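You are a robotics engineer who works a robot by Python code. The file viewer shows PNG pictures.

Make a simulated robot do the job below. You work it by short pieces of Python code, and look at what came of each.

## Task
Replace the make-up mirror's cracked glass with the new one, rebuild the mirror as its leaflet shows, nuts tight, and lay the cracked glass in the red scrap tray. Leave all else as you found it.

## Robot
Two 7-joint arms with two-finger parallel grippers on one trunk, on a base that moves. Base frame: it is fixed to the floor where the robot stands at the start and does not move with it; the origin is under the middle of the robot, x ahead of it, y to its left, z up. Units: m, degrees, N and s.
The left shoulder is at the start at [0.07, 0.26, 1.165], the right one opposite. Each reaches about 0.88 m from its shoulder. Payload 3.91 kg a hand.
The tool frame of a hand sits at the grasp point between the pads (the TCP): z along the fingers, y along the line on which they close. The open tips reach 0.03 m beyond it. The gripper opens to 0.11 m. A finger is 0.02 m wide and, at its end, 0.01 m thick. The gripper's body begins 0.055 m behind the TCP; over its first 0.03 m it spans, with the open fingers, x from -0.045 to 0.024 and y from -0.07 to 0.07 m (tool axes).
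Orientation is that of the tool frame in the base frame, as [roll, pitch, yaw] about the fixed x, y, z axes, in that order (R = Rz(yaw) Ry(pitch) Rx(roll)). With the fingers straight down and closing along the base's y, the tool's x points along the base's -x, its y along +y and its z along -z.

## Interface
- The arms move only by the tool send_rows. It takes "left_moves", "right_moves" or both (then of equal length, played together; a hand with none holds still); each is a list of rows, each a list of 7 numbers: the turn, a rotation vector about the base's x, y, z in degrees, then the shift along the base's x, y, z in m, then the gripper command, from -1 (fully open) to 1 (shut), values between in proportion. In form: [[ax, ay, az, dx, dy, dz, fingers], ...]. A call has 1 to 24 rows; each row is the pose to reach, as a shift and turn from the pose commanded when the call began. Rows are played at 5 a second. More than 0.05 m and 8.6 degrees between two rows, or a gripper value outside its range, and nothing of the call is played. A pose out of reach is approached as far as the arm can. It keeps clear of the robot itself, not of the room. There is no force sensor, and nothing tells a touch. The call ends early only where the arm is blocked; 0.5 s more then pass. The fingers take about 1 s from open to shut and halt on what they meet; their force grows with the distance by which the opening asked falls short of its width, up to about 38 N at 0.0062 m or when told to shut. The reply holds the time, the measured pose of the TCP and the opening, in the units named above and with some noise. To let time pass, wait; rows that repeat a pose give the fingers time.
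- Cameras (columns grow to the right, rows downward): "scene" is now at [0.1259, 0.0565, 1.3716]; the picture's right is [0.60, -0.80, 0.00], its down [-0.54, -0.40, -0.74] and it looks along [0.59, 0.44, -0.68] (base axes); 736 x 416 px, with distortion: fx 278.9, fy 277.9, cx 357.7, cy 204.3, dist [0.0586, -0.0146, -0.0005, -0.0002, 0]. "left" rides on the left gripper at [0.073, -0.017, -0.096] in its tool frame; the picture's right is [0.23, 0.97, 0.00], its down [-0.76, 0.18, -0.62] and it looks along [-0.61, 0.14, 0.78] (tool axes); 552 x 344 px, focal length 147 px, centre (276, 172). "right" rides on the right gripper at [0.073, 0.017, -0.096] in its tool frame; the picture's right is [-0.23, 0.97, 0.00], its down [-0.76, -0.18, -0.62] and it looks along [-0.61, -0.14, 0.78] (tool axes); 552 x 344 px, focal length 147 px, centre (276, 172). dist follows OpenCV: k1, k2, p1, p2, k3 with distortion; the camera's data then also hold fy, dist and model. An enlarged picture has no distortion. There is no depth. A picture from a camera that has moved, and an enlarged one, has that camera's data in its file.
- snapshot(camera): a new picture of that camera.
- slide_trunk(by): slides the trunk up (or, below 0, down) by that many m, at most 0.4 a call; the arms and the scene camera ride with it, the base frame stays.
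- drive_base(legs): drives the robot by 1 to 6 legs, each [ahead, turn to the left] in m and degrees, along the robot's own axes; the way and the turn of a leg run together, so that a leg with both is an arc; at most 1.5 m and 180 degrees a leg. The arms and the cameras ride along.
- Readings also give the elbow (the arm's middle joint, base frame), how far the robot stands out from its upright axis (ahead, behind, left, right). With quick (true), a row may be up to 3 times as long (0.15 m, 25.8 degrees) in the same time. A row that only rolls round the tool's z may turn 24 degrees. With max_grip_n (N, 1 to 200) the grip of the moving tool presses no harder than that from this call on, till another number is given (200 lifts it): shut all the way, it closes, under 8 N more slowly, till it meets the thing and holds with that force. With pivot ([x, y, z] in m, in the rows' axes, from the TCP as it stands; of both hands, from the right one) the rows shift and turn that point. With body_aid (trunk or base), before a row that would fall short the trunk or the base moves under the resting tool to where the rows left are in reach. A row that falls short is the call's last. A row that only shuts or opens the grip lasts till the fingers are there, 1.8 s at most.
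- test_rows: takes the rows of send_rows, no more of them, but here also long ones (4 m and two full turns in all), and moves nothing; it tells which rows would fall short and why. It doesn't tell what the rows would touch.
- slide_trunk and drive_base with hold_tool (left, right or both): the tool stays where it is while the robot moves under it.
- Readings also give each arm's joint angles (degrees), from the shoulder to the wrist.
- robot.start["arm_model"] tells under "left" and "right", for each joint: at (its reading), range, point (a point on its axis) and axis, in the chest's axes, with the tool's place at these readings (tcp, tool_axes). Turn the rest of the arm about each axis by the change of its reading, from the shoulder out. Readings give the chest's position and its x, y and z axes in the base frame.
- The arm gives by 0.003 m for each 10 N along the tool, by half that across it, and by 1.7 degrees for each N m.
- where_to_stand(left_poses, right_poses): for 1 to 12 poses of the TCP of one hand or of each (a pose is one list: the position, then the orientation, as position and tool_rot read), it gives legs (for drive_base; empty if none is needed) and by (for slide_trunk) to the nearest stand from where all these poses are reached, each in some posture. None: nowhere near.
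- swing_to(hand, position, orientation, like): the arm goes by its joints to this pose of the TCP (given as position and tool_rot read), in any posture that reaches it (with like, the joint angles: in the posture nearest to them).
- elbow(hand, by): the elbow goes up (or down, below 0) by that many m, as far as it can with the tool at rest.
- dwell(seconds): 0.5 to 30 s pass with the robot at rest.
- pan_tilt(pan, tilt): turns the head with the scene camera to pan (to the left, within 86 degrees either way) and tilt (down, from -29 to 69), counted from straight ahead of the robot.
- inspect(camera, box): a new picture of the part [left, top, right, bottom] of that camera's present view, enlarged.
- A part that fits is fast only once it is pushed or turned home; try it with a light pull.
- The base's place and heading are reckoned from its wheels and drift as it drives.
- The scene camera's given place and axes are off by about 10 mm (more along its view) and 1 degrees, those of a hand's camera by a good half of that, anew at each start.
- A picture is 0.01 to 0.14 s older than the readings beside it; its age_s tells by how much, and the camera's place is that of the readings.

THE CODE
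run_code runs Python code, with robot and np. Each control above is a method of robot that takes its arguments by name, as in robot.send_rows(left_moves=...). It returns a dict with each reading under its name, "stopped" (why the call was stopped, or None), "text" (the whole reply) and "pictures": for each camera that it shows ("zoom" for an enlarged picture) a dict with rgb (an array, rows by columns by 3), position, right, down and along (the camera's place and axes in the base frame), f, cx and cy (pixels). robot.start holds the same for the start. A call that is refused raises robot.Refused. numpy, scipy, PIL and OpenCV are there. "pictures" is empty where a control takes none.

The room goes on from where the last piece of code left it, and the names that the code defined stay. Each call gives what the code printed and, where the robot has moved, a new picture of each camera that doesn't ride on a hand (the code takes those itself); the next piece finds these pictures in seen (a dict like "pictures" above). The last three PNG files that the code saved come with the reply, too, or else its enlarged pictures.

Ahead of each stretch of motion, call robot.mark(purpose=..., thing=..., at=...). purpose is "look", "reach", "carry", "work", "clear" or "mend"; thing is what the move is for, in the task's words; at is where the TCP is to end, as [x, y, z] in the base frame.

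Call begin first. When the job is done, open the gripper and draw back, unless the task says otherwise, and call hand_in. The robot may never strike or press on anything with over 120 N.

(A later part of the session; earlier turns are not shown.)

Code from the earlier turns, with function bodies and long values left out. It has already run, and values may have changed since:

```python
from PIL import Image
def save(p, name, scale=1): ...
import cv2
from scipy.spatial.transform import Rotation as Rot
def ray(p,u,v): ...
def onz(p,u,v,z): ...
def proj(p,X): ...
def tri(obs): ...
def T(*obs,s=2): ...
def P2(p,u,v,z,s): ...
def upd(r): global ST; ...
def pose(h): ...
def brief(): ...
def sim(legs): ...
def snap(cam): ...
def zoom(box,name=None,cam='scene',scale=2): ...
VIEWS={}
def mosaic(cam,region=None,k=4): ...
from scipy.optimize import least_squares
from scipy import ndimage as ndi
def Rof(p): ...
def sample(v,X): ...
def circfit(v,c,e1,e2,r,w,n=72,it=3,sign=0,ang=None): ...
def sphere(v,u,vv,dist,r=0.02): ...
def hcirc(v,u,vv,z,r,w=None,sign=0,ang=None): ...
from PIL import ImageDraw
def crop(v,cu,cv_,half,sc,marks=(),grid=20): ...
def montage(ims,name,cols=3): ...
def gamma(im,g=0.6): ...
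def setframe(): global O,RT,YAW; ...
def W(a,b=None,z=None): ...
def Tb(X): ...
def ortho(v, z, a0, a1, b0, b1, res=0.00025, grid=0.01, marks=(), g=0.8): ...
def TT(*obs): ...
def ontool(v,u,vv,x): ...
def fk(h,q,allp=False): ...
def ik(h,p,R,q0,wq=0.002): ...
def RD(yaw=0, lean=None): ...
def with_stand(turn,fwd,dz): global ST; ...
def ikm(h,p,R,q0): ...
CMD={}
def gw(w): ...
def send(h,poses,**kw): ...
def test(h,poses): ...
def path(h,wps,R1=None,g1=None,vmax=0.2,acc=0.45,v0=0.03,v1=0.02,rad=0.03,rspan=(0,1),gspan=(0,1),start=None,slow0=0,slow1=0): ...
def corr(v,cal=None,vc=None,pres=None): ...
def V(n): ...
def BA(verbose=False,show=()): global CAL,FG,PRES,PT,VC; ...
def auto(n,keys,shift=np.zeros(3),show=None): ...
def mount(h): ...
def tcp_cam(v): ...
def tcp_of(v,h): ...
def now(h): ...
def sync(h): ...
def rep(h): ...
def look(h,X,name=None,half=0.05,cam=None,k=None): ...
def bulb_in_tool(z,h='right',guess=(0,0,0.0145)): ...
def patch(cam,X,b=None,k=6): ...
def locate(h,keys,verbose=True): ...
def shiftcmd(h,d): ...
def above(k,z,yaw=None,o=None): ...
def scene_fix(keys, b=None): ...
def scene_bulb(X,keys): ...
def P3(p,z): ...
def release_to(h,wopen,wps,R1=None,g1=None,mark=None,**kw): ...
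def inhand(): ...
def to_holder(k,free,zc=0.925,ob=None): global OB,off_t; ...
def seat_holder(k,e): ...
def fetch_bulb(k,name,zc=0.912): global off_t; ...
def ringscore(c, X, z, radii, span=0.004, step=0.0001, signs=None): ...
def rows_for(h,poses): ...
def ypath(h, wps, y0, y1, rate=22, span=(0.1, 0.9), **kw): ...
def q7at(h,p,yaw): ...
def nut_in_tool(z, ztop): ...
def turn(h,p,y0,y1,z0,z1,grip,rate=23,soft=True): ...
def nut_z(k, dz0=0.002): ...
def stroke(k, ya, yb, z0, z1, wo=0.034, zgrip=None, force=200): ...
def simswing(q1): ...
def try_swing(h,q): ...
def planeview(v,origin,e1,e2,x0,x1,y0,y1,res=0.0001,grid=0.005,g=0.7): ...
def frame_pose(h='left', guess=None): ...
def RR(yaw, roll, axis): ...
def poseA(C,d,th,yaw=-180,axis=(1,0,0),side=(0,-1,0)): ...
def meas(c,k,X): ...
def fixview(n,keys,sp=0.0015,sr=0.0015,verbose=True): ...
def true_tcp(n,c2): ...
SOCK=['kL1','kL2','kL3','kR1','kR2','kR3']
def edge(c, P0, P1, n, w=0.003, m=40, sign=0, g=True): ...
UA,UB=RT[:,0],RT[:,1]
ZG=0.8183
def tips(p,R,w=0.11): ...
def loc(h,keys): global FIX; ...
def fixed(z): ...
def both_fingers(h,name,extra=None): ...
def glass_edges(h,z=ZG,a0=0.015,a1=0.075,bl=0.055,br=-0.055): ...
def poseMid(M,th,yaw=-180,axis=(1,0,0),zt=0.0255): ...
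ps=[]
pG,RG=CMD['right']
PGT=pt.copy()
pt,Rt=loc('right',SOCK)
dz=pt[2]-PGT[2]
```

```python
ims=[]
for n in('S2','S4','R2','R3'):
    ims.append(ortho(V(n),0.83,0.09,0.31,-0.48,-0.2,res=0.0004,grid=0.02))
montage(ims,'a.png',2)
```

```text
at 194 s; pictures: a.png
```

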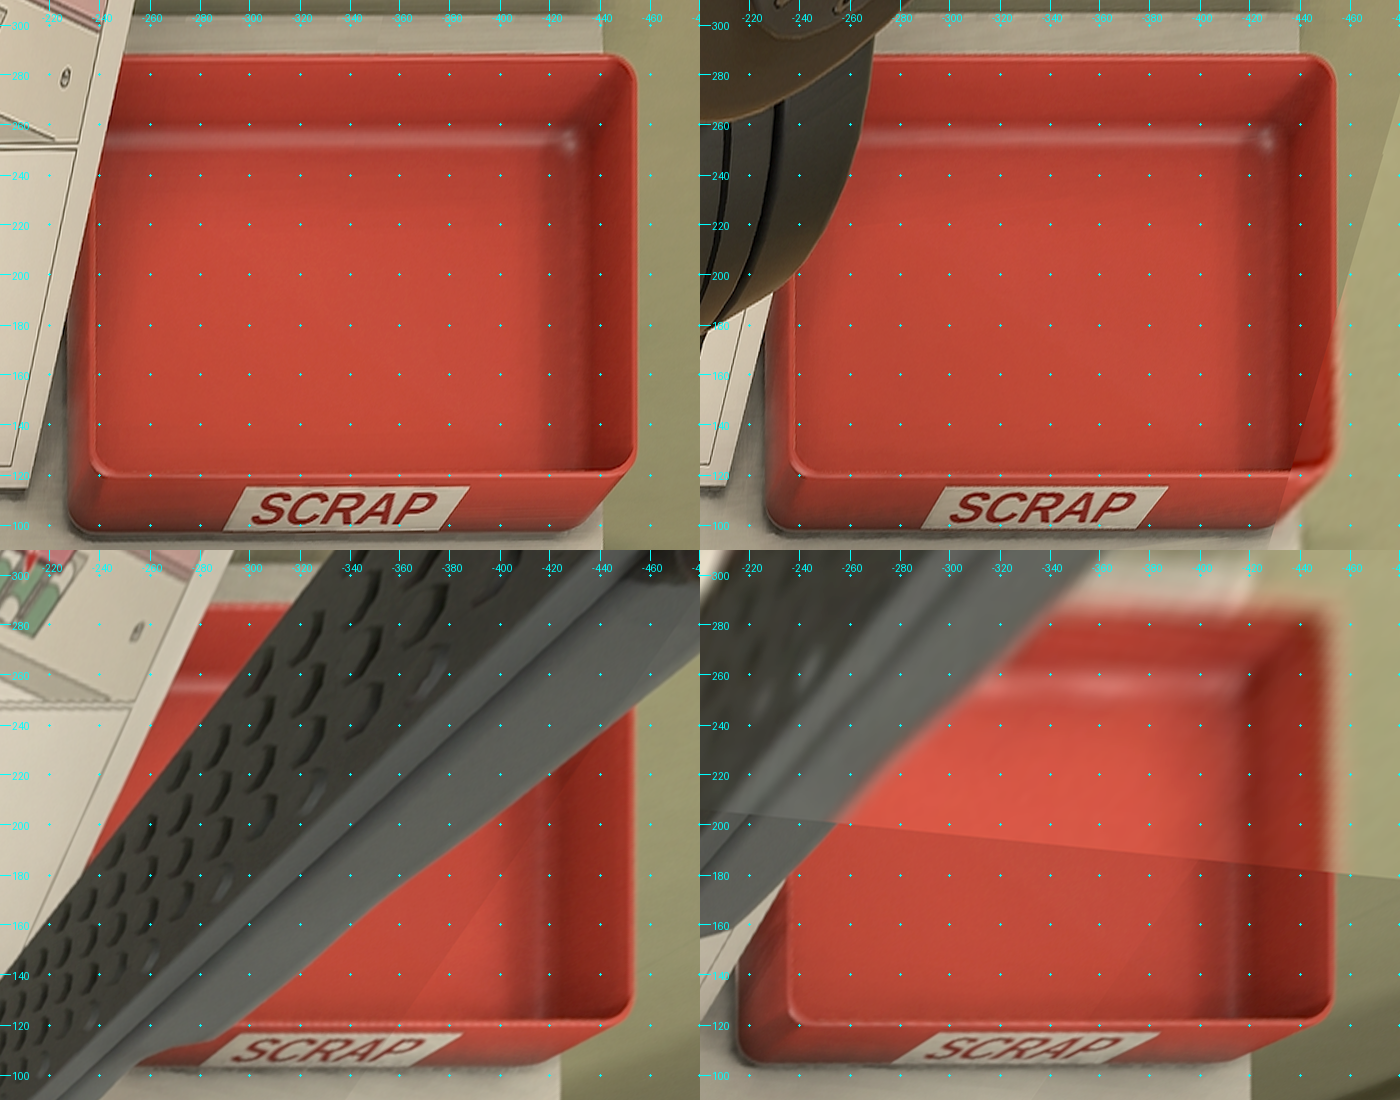

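```python
p=CMD['right'][0]; tT=W(0.204,-0.345,0.842)
ps=path('right',[P3(p,0.93),W(0.04,-0.33,0.93),P3(tT,0.92),tT],R1=RD(-269.99),rspan=(0.14,0.68),rad=[0.03,0.08,0.035],v0=0.04,vmax=0.19,acc=0.35,v1=0.02)
print(len(ps),test('right',ps)); send('right',ps); rep('right')
VIEWS['R13']=mosaic('right',[0,0,552,230],k=4); Image.fromarray(VIEWS['R13']['rgb'][:920]).resize((1656,690),Image.LANCZOS).save('a.png')
s1_=look('right',P3(tT,0.81),'b.png',cam='scene',half=0.1)
v=V('R13'); ortho(v,0.829,0.09,0.31,-0.48,-0.2,res=0.0004,grid=0.02).save('c.png')
```

```text
21 every row is in reach
right T [ 203.  -341.7  844.1] err [-1.   3.3  2.1] rot err [ 0.23 -0.38 -0.15] w 0.1097 q [  97.   32. -122.   63.  -66.   18.   42.] t 199.1
at 199 s; pictures: scene, a.png, b.png, c.png
```

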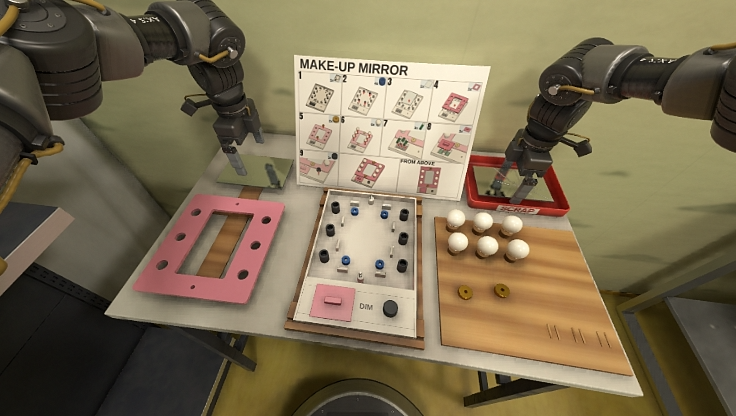

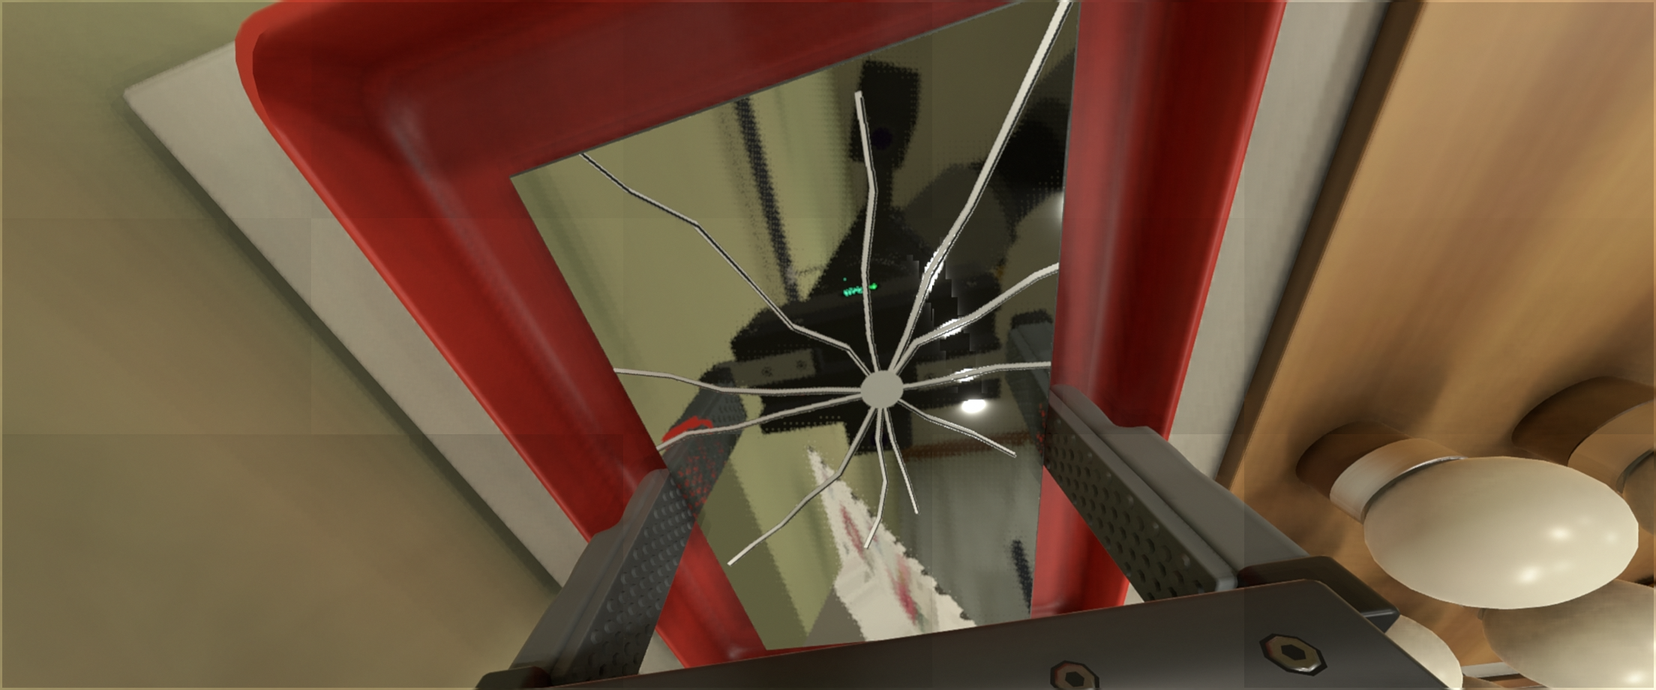

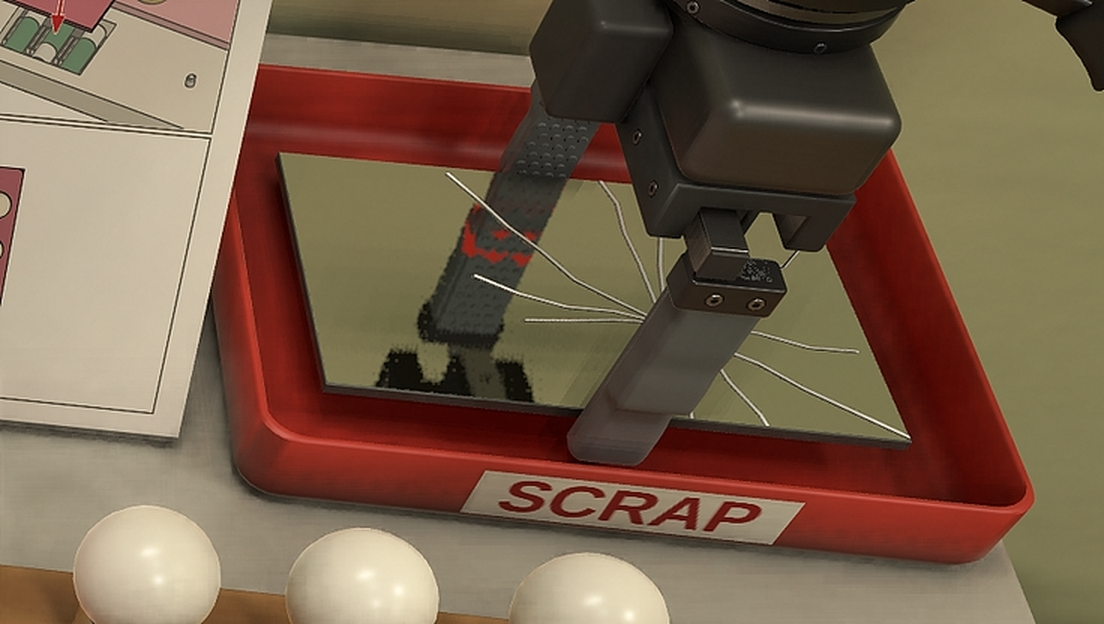

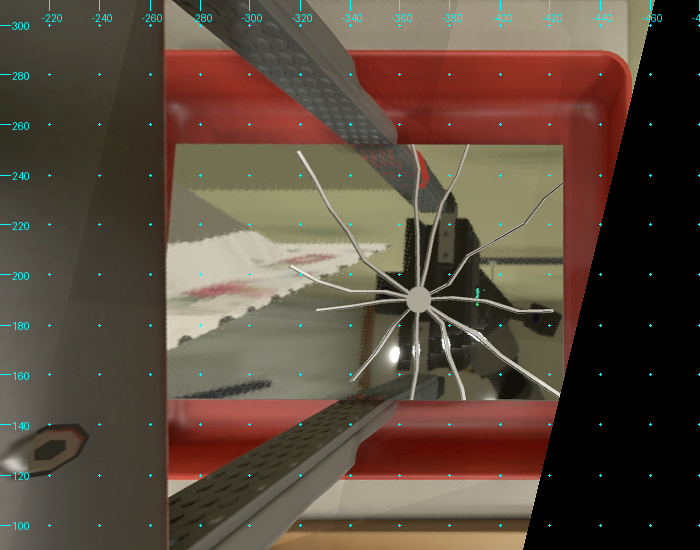

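```python
send('right',path('right',[P3(tT,0.8335)],vmax=0.025,v0=0.02,v1=0.008)); rep('right')
def scene_corners(z):
    c=corr(z); return c
sA=look('right',P3(tT,0.81),None,cam='scene',half=0.1)
robot.mark(purpose='clear',thing='cracked glass in the scrap tray',at=P3(tT,0.92).tolist())
p,R=CMD['right']; send('right',[(p,R,-1)]*2); rep('right')
sB=look('right',P3(tT,0.81),None,cam='scene',half=0.1)
montage([Image.fromarray(s['rgb']).resize((1104,624),Image.LANCZOS) for s in(sA,sB)],'a.png',1)
```

```text
right T [ 203.2 -343.8  834.9] err [-0.8  1.2  1.4] rot err [ 0.16 -0.42 -0.06] w 0.1097 q [  96.   32. -122.   63.  -65.   17.   42.] t 199.8
right T [ 203.6 -344.5  834.4] err [-0.4  0.5  0.9] rot err [ 0.71 -0.15 -0.04] w 0.1098 q [  96.   32. -122.   62.  -65.   18.   41.] t 200.3
at 200 s; pictures: scene, a.png
```

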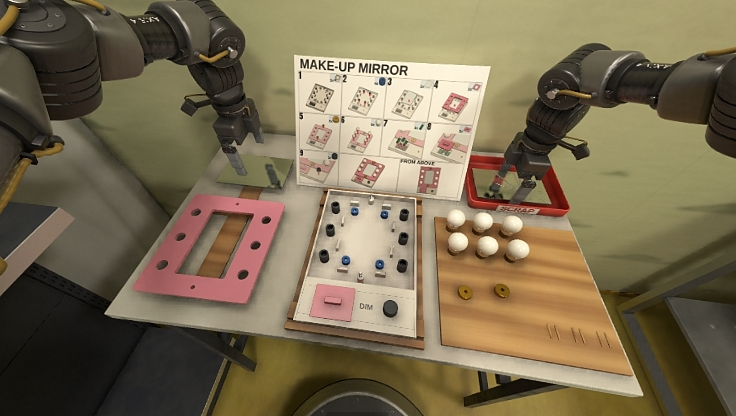

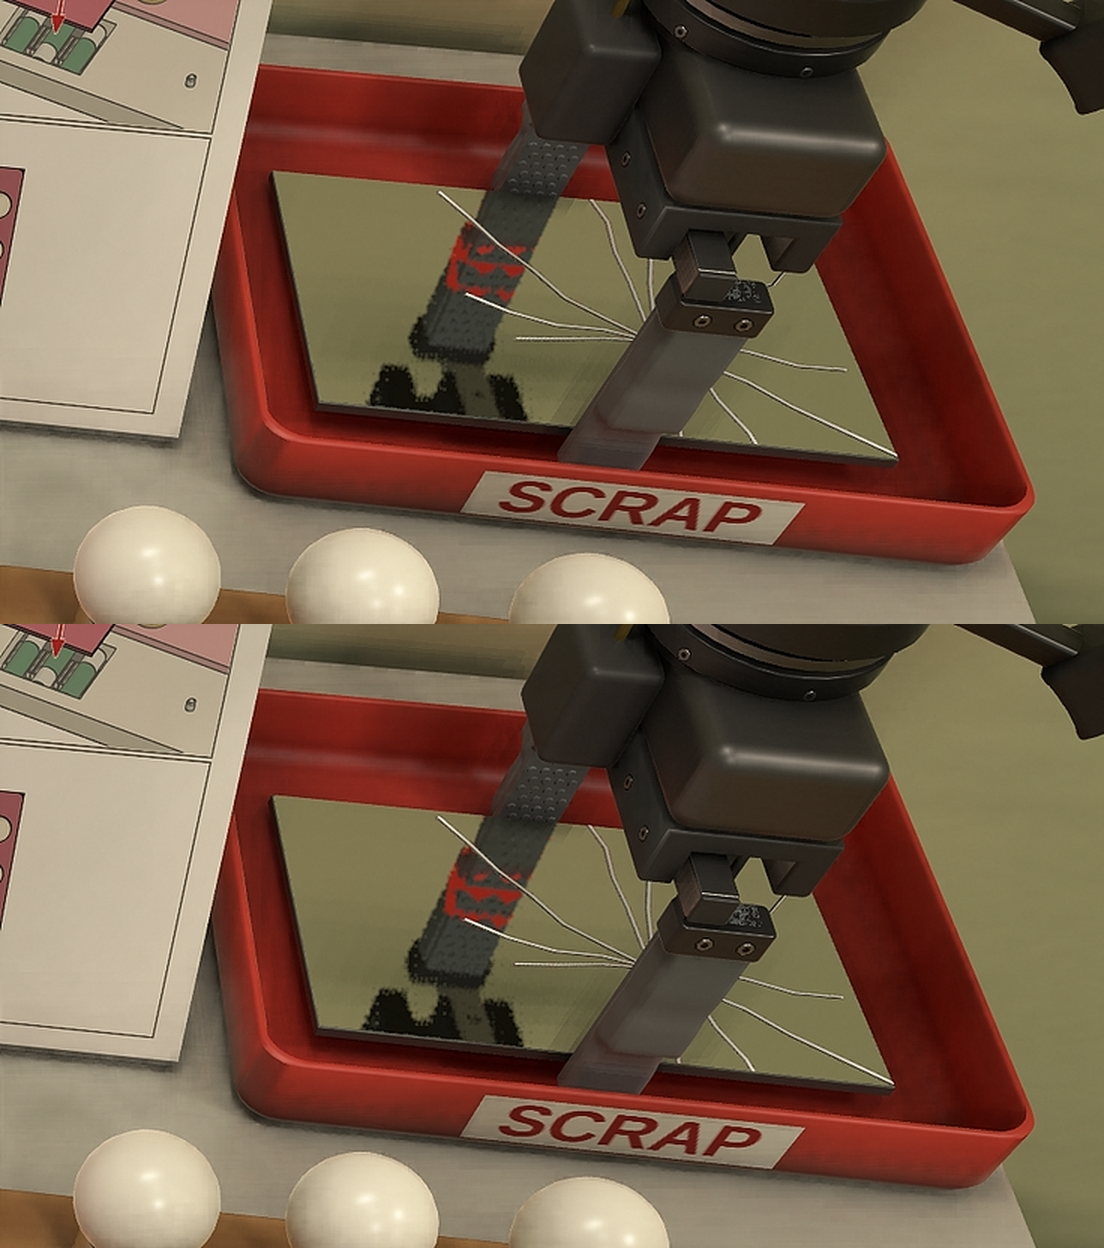

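```python
upd(robot.dwell(seconds=1.0)); rep('right')
sC=look('right',P3(tT,0.81),None,cam='scene',half=0.1)
montage([Image.fromarray(s['rgb']).resize((1104,624),Image.LANCZOS) for s in(sB,sC)],'a.png',1)
zs=both_fingers('right','b.png')
```

```text
right T [ 203.6 -344.5  834.3] err [-0.4  0.5  0.8] rot err [ 0.67 -0.14 -0.05] w 0.1098 q [  96.   32. -122.   62.  -65.   18.   41.] t 201.3
at 201 s; pictures: scene, a.png, b.png
```

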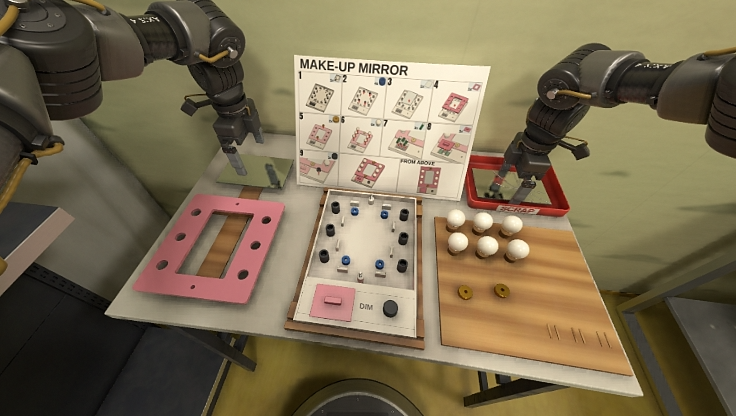

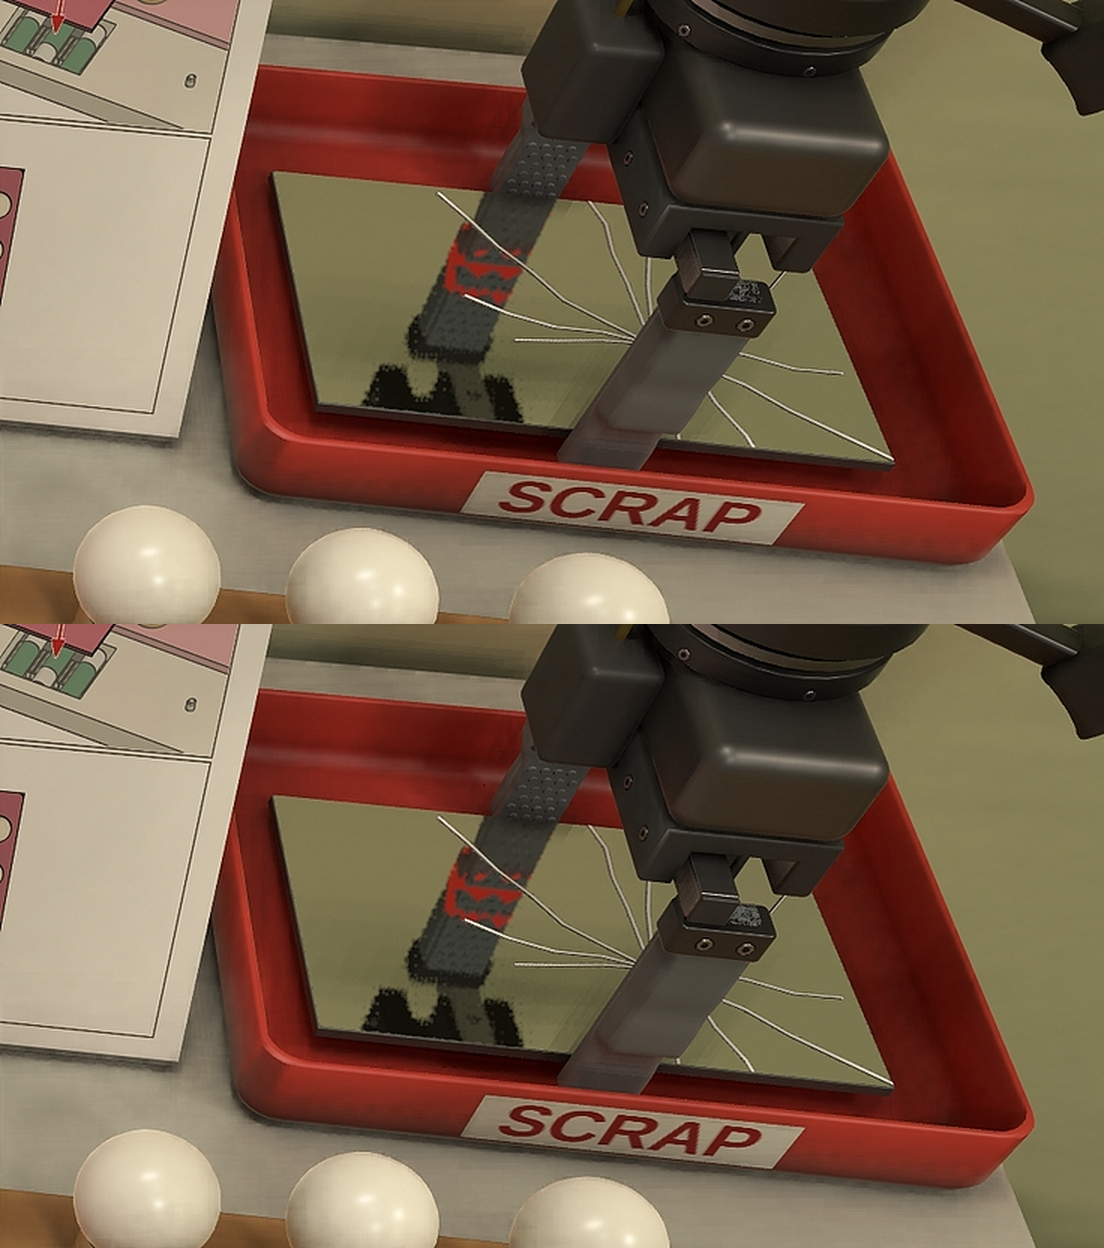

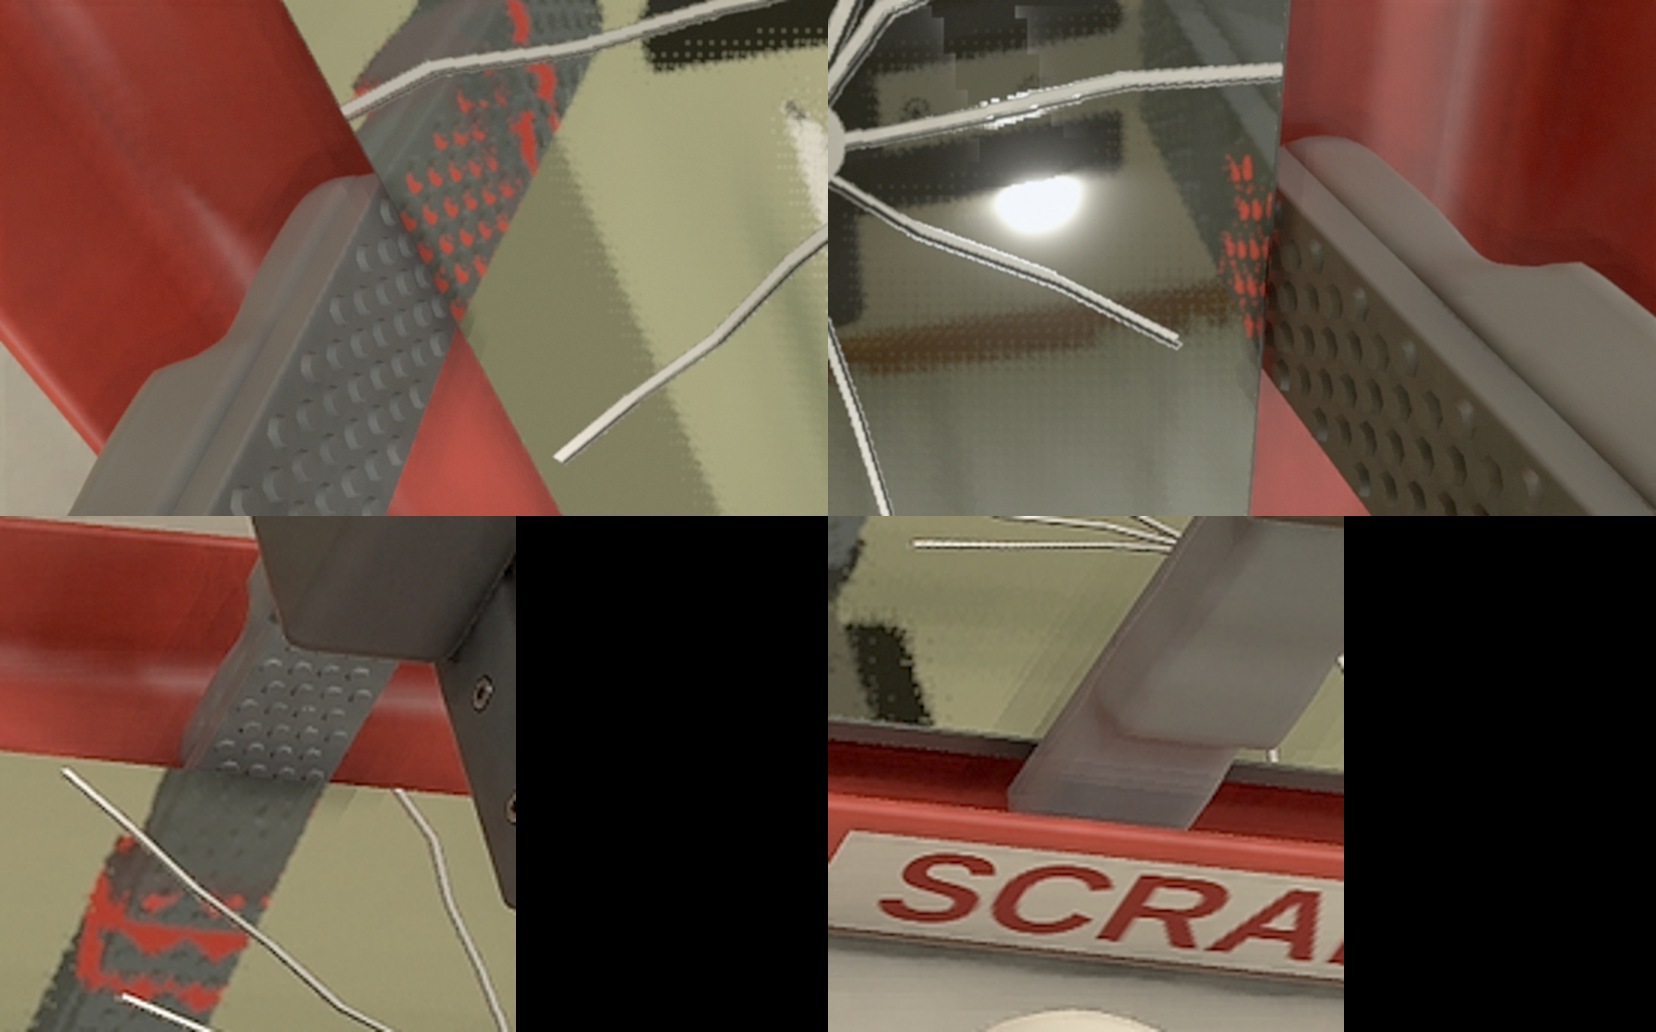

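```python
VIEWS['R14']=mosaic('right',[120,100,500,240],k=6)
def reg(A,B,box):
    l,t,r,b=box; f=lambda I:np.log(I[t:b,l:r].astype(np.float32).mean(2)+8)
    g=lambda I:np.hypot(*np.gradient(ndi.gaussian_filter(f(I),1.2))).astype(np.float32)
    a,c=g(A),g(B); M=np.eye(2,3,dtype=np.float32)
    cc,M=cv2.findTransformECC(a,c,M,cv2.MOTION_TRANSLATION,(3,200,1e-6),None,3); return M[:,2].round(2),round(cc,2)
def as6(v): return v['rgb'] if v['k']==6 else cv2.resize(v['rgb'],None,fx=6/v['k'],fy=6/v['k'],interpolation=cv2.INTER_CUBIC)
boxes={'screwR':(2500,1250,2680,1370),'screwL':(2080,1300,2220,1376),'padR':(2170,880,2400,1120),'padL':(1200,1080,1320,1300),'carR':(2480,1115,2700,1170)}
A=as6(VIEWS['R12'])
for n in('R13','R14'):
    B=as6(VIEWS[n]); out={}
    for k,bx in boxes.items():
        try: out[k]=reg(A,B,bx)
        except Exception as ex: out[k]=None
    print(n,out)
ims=[]
for n in('R12','R14'):
    im=gamma(Image.fromarray(VIEWS[n]['rgb'])); d=ImageDraw.Draw(im)
    for bx in boxes.values(): d.rectangle(bx,outline='cyan')
    ims.append(im.crop((900,740,2850,1400)).resize((1560,528)))
montage(ims,'a.png',1)
```

```text
R13 {'screwR': (array([0.25, 0.13], dtype=float32), 0.79), 'screwL': (array([0.29, 0.13], dtype=float32), 0.78), 'padR': (array([-2.74, -0.45], dtype=float32), 0.53), 'padL': (array([ 1.79, -0.76], dtype=float32), 0.73), 'carR': (array([-2.21, -0.16], dtype=float32), 0.79)}
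R14 {'screwR': (array([ 0.06, -0.04], dtype=float32), 0.82), 'screwL': (array([0.2 , 0.12], dtype=float32), 0.83), 'padR': (array([-0.13, -0.76], dtype=float32), 0.5), 'padL': (array([ 0.11, -0.52], dtype=float32), 0.65), 'carR': (array([-0.4 , -0.02], dtype=float32), 0.89)}
at 201 s; pictures: a.png
```

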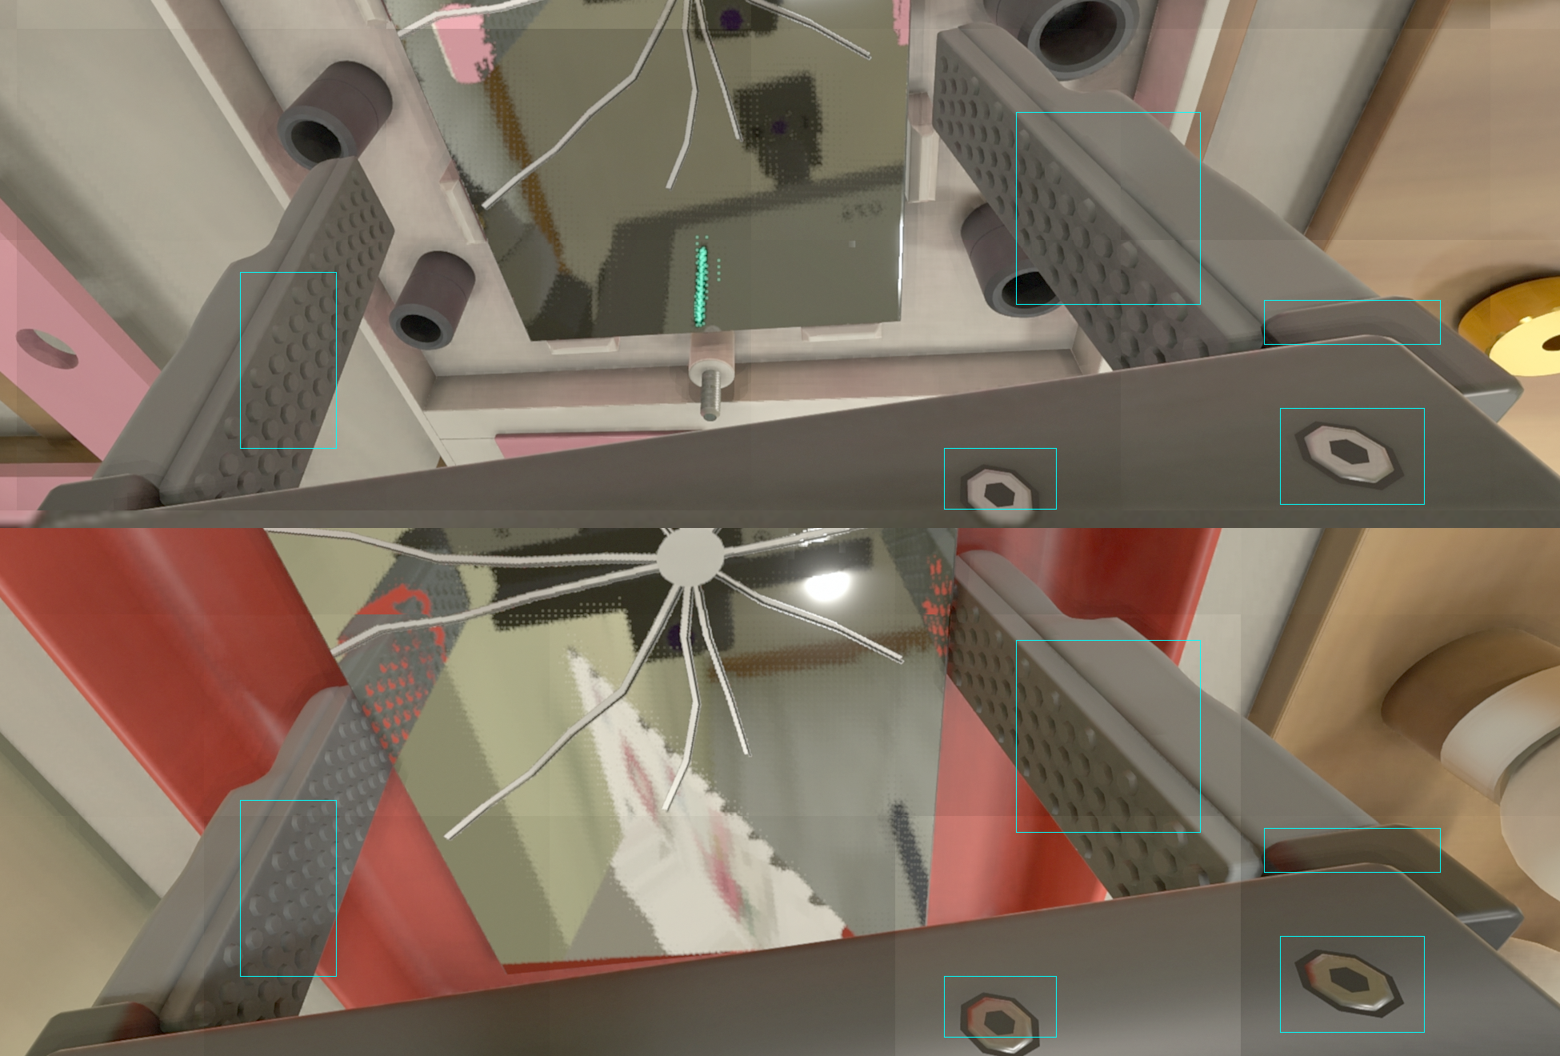

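```python
def glass_fit(c,p0,R0,segs,it=3,w0=0.004,show=None):
    # glass top face pose (centre p, axes R: x long, y short, z up) from edges seen in views c (list)
    p=np.array(p0,float); R=R0
    for k in range(it):
        pts=[]
        for ci,sg in segs:
            cam=c[ci]; A,B=[p+R.apply([x,y,0]) for x,y in sg]; n=np.cross(R.apply([0,0,1]),B-A); n/=np.linalg.norm(n)
            e0,e1,q=edge(cam,A,B,n,w=w0 if k==0 else 0.0012)
            pts+=[(ci,sg,proj(cam,A+n*e0)[0],q),(ci,sg,proj(cam,B+n*e1)[0],q)]
        def f(x):
            pp=p+x[:3]; RR_=Rot.from_rotvec(x[3:])*R; r=[x[:3]/0.01,x[3:]/0.1]
            for ci,sg,uv,q in pts:
                a,b=proj(c[ci],np.array([pp+RR_.apply([x_,y_,0]) for x_,y_ in sg])); t=(b-a)/np.linalg.norm(b-a); r.append([((uv-a)[0]*t[1]-(uv-a)[1]*t[0])/0.5])
            return np.concatenate(r)
        s=least_squares(f,np.zeros(6),x_scale=0.001,loss='soft_l1'); p=p+s.x[:3]; R=Rot.from_rotvec(s.x[3:])*R
    print('q',[round(float(x[3]),2) for x in pts[::2]],'res',np.abs(s.fun[6:]).max().round(1))
    if show:
        ims=[]
        for cam in c:
            uv=proj(cam,np.array([p+R.apply([x,y,0]) for x,y in((0.085,0.055),(0.085,-0.055),(-0.085,-0.055),(-0.085,0.055))]))
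            im=gamma(Image.fromarray(cam['rgb'])); d=ImageDraw.Draw(im); d.line([tuple(u) for u in uv]+[tuple(uv[0])],fill='cyan')
            l,t=uv.min(0)-40; r,b=uv.max(0)+40; im=im.crop((max(l,0),max(t,0),r,b)); im.thumbnail((900,1000)); ims.append(im)
        montage(ims,show,2)
    return p,R
VIEWS['R14']=mosaic('right',[120,0,420,240],k=6); VIEWS['S14']=mosaic('scene',[455,145,580,225],k=6)
HS=[((0.075,0.055),(0.018,0.055)),((-0.018,0.055),(-0.06,0.055)),((0.075,-0.055),(0.018,-0.055)),((-0.018,-0.055),(-0.06,-0.055)),((0.085,0.045),(0.085,-0.02))]
def in_hand_glass(n,zt=0.0215,roll=0.0,show=None,segs=HS):
    p,R=tcp_cam(VIEWS[n]); R=Rot.from_matrix(R); G=R*Rot.from_euler('x',180+roll,degrees=True)
    pg,Rg=glass_fit([V(n)],p+R.apply([0,0,zt]),G,[(0,s) for s in segs],show=show)
    o=R.inv().apply(pg-p); rv=np.degrees(((R.inv()*Rg)*Rot.from_euler('x',180,degrees=True).inv()).as_rotvec())
    print(n,'glass top centre in tool',(o*1000).round(2),'turn about tool xyz',rv.round(2),'corners z',[round(float((pg+Rg.apply([x,y,0]))[2]*1000),1) for x,y in((0.085,0.055),(0.085,-0.055),(-0.085,-0.055),(-0.085,0.055))])
    return o,R.inv()*Rg
in_hand_glass('R13',roll=-3.5); in_hand_glass('R14',roll=-3.5,show='a.png')
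```

```text
q [1.0, 1.0, 0.72, 0.68, 0.75] res 5.8
R13 glass top centre in tool [-0.42 -0.45 22.36] turn about tool xyz [-3.99  0.19  0.07] corners z [818.2, 825.2, 825.3, 818.4]
q [1.0, 1.0, 0.8, 1.0, 0.75] res 6.1
R14 glass top centre in tool [-0.37 -0.19 23.38] turn about tool xyz [-3.09  0.08 -0.  ] corners z [807.2, 812.9, 814.6, 809.0]
at 201 s; pictures: a.png
```

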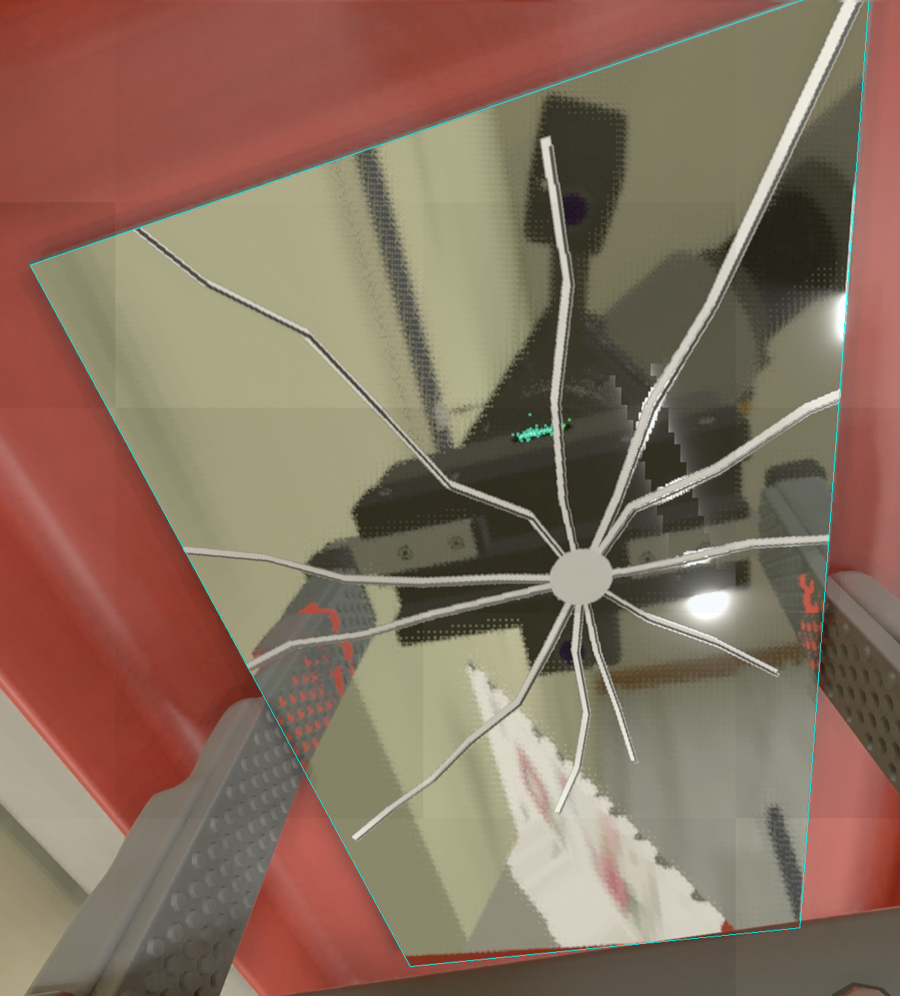

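```python
p0,R0=CMD['right']; piv=p0+np.array([0,0,-0.03])-UA*0.055
def rolled(th,up=0.0):
    Q=Rot.from_rotvec(-UB*np.radians(th)); return piv+Q.apply(p0-piv)+[0,0,up],Q*R0
send('right',[(*rolled(th,u),-1) for th,u in((3.0,0.0004),(5.0,0.0008))]); rep('right')
VIEWS['R15']=mosaic('right',[120,0,420,240],k=6); in_hand_glass('R15',zt=0.026,roll=-4,show='b.png')
sD=look('right',P3(tT,0.81),None,cam='scene',half=0.1)
montage([Image.fromarray(s['rgb']).resize((1104,624),Image.LANCZOS) for s in(sC,sD)],'a.png',1)
```

```text
right T [ 200.5 -345.5  839.8] err [-0.6 -0.5  0.8] rot err [ 0.49  0.   -0.26] w 0.1098 q [  97.   36. -120.   71.  -63.   10.   45.] t 202.1
q [1.0, 1.0, 0.93, 0.97, 0.7] res 6.8
R15 glass top centre in tool [-0.28 -1.6  22.65] turn about tool xyz [-6.08  0.13  0.09] corners z [815.8, 817.9, 818.9, 816.8]
at 202 s; pictures: scene, b.png, a.png
```

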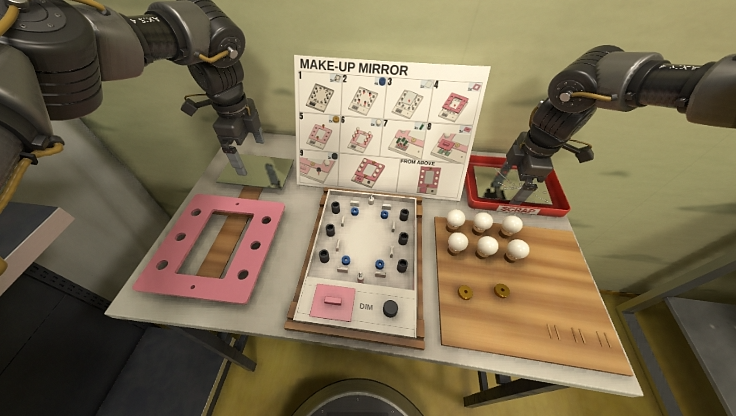

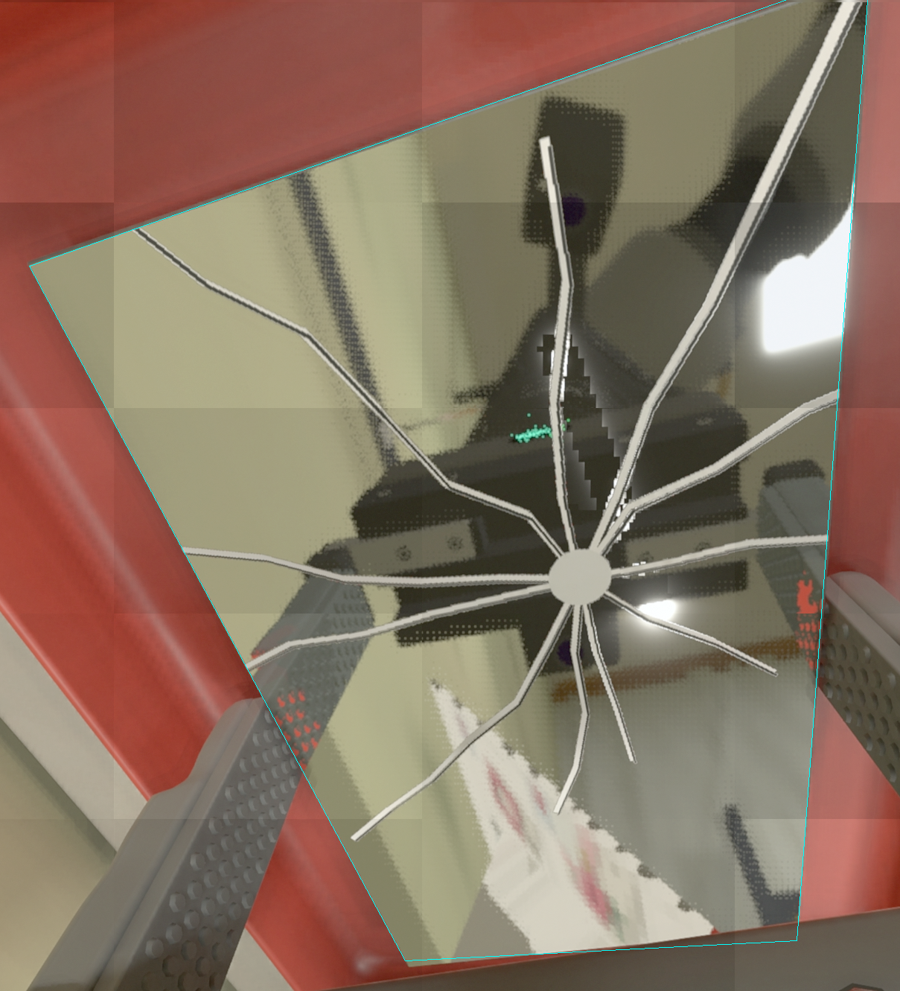

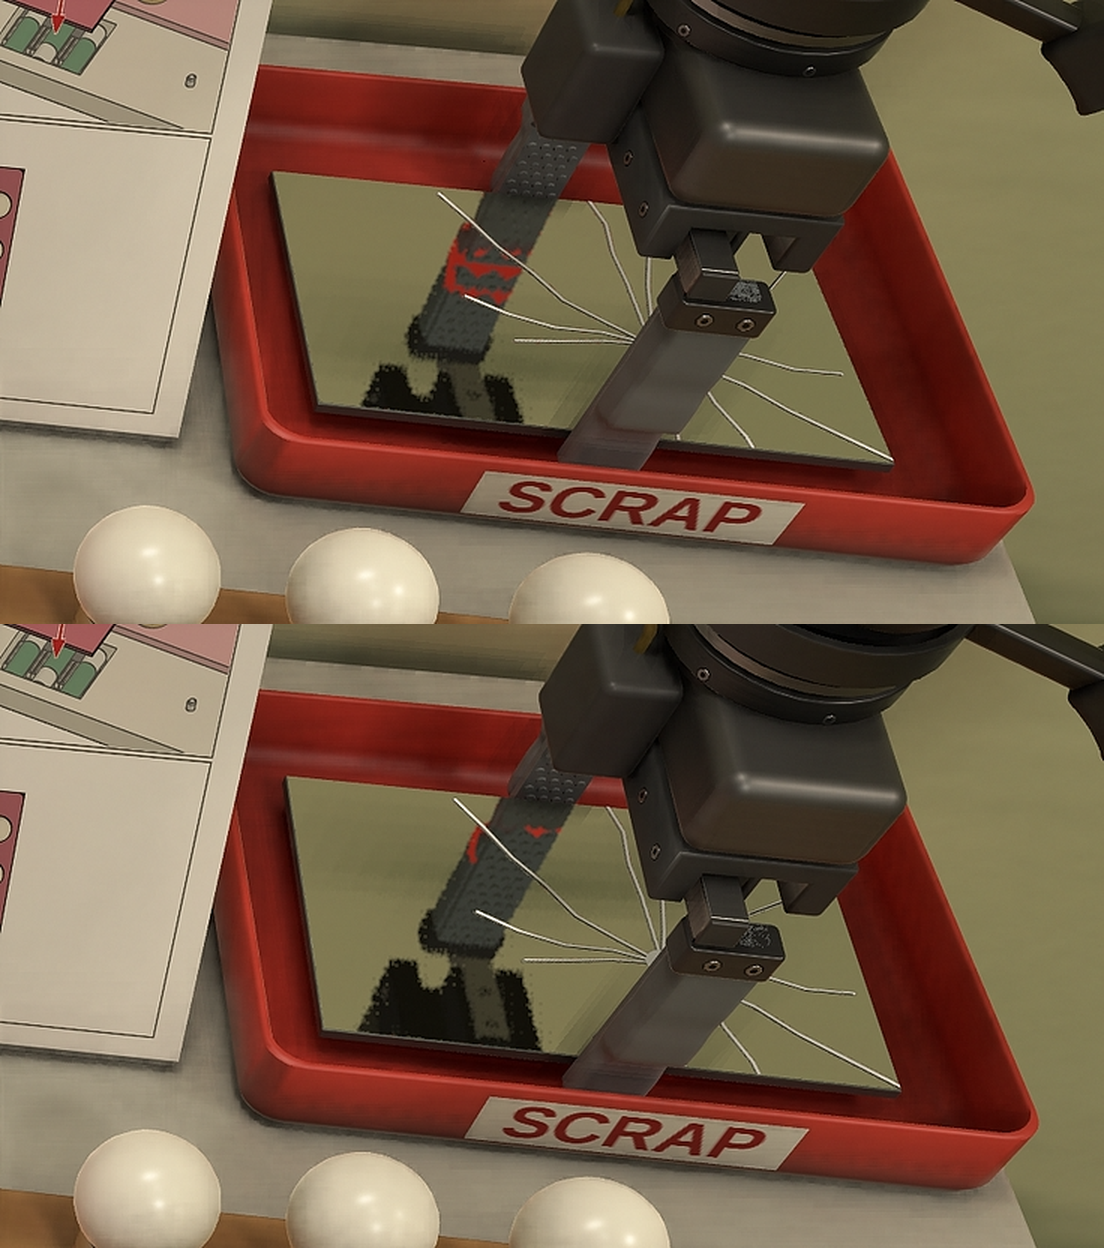

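```python
robot.mark(purpose='mend',thing='cracked glass stuck between the open fingers',at=P3(tT,0.839).tolist())
R0=RD(-269.99)
def rock(ph,h,roll=0.0):
    Q=Rot.from_rotvec(UA*np.radians(ph))*Rot.from_rotvec(-UB*np.radians(roll)); return W(0.204,-0.345,0.8035+h)-Q.apply([0,0,-0.024]),Q*R0,-1
ps=[rock(2,0.0115,2.5),rock(7,0.011,0.5),rock(13,0.0108),rock(19,0.0108),rock(23,0.011)]
print(test('right',ps)); send('right',ps); rep('right')
sE=look('right',P3(tT,0.81),None,cam='scene',half=0.1)
montage([Image.fromarray(s['rgb']).resize((1104,624),Image.LANCZOS) for s in(sD,sE)],'a.png',1)
zs=both_fingers('right','b.png')
```

```text
every row is in reach
right T [ 203.6 -353.7  836.9] err [-0.4  0.7  0.3] rot err [ 0.25 -0.21 -0.02] w 0.1098 q [  92.   41. -115.   58.  -57.   34.   33.] t 203.5
at 203 s; pictures: scene, a.png, b.png
```

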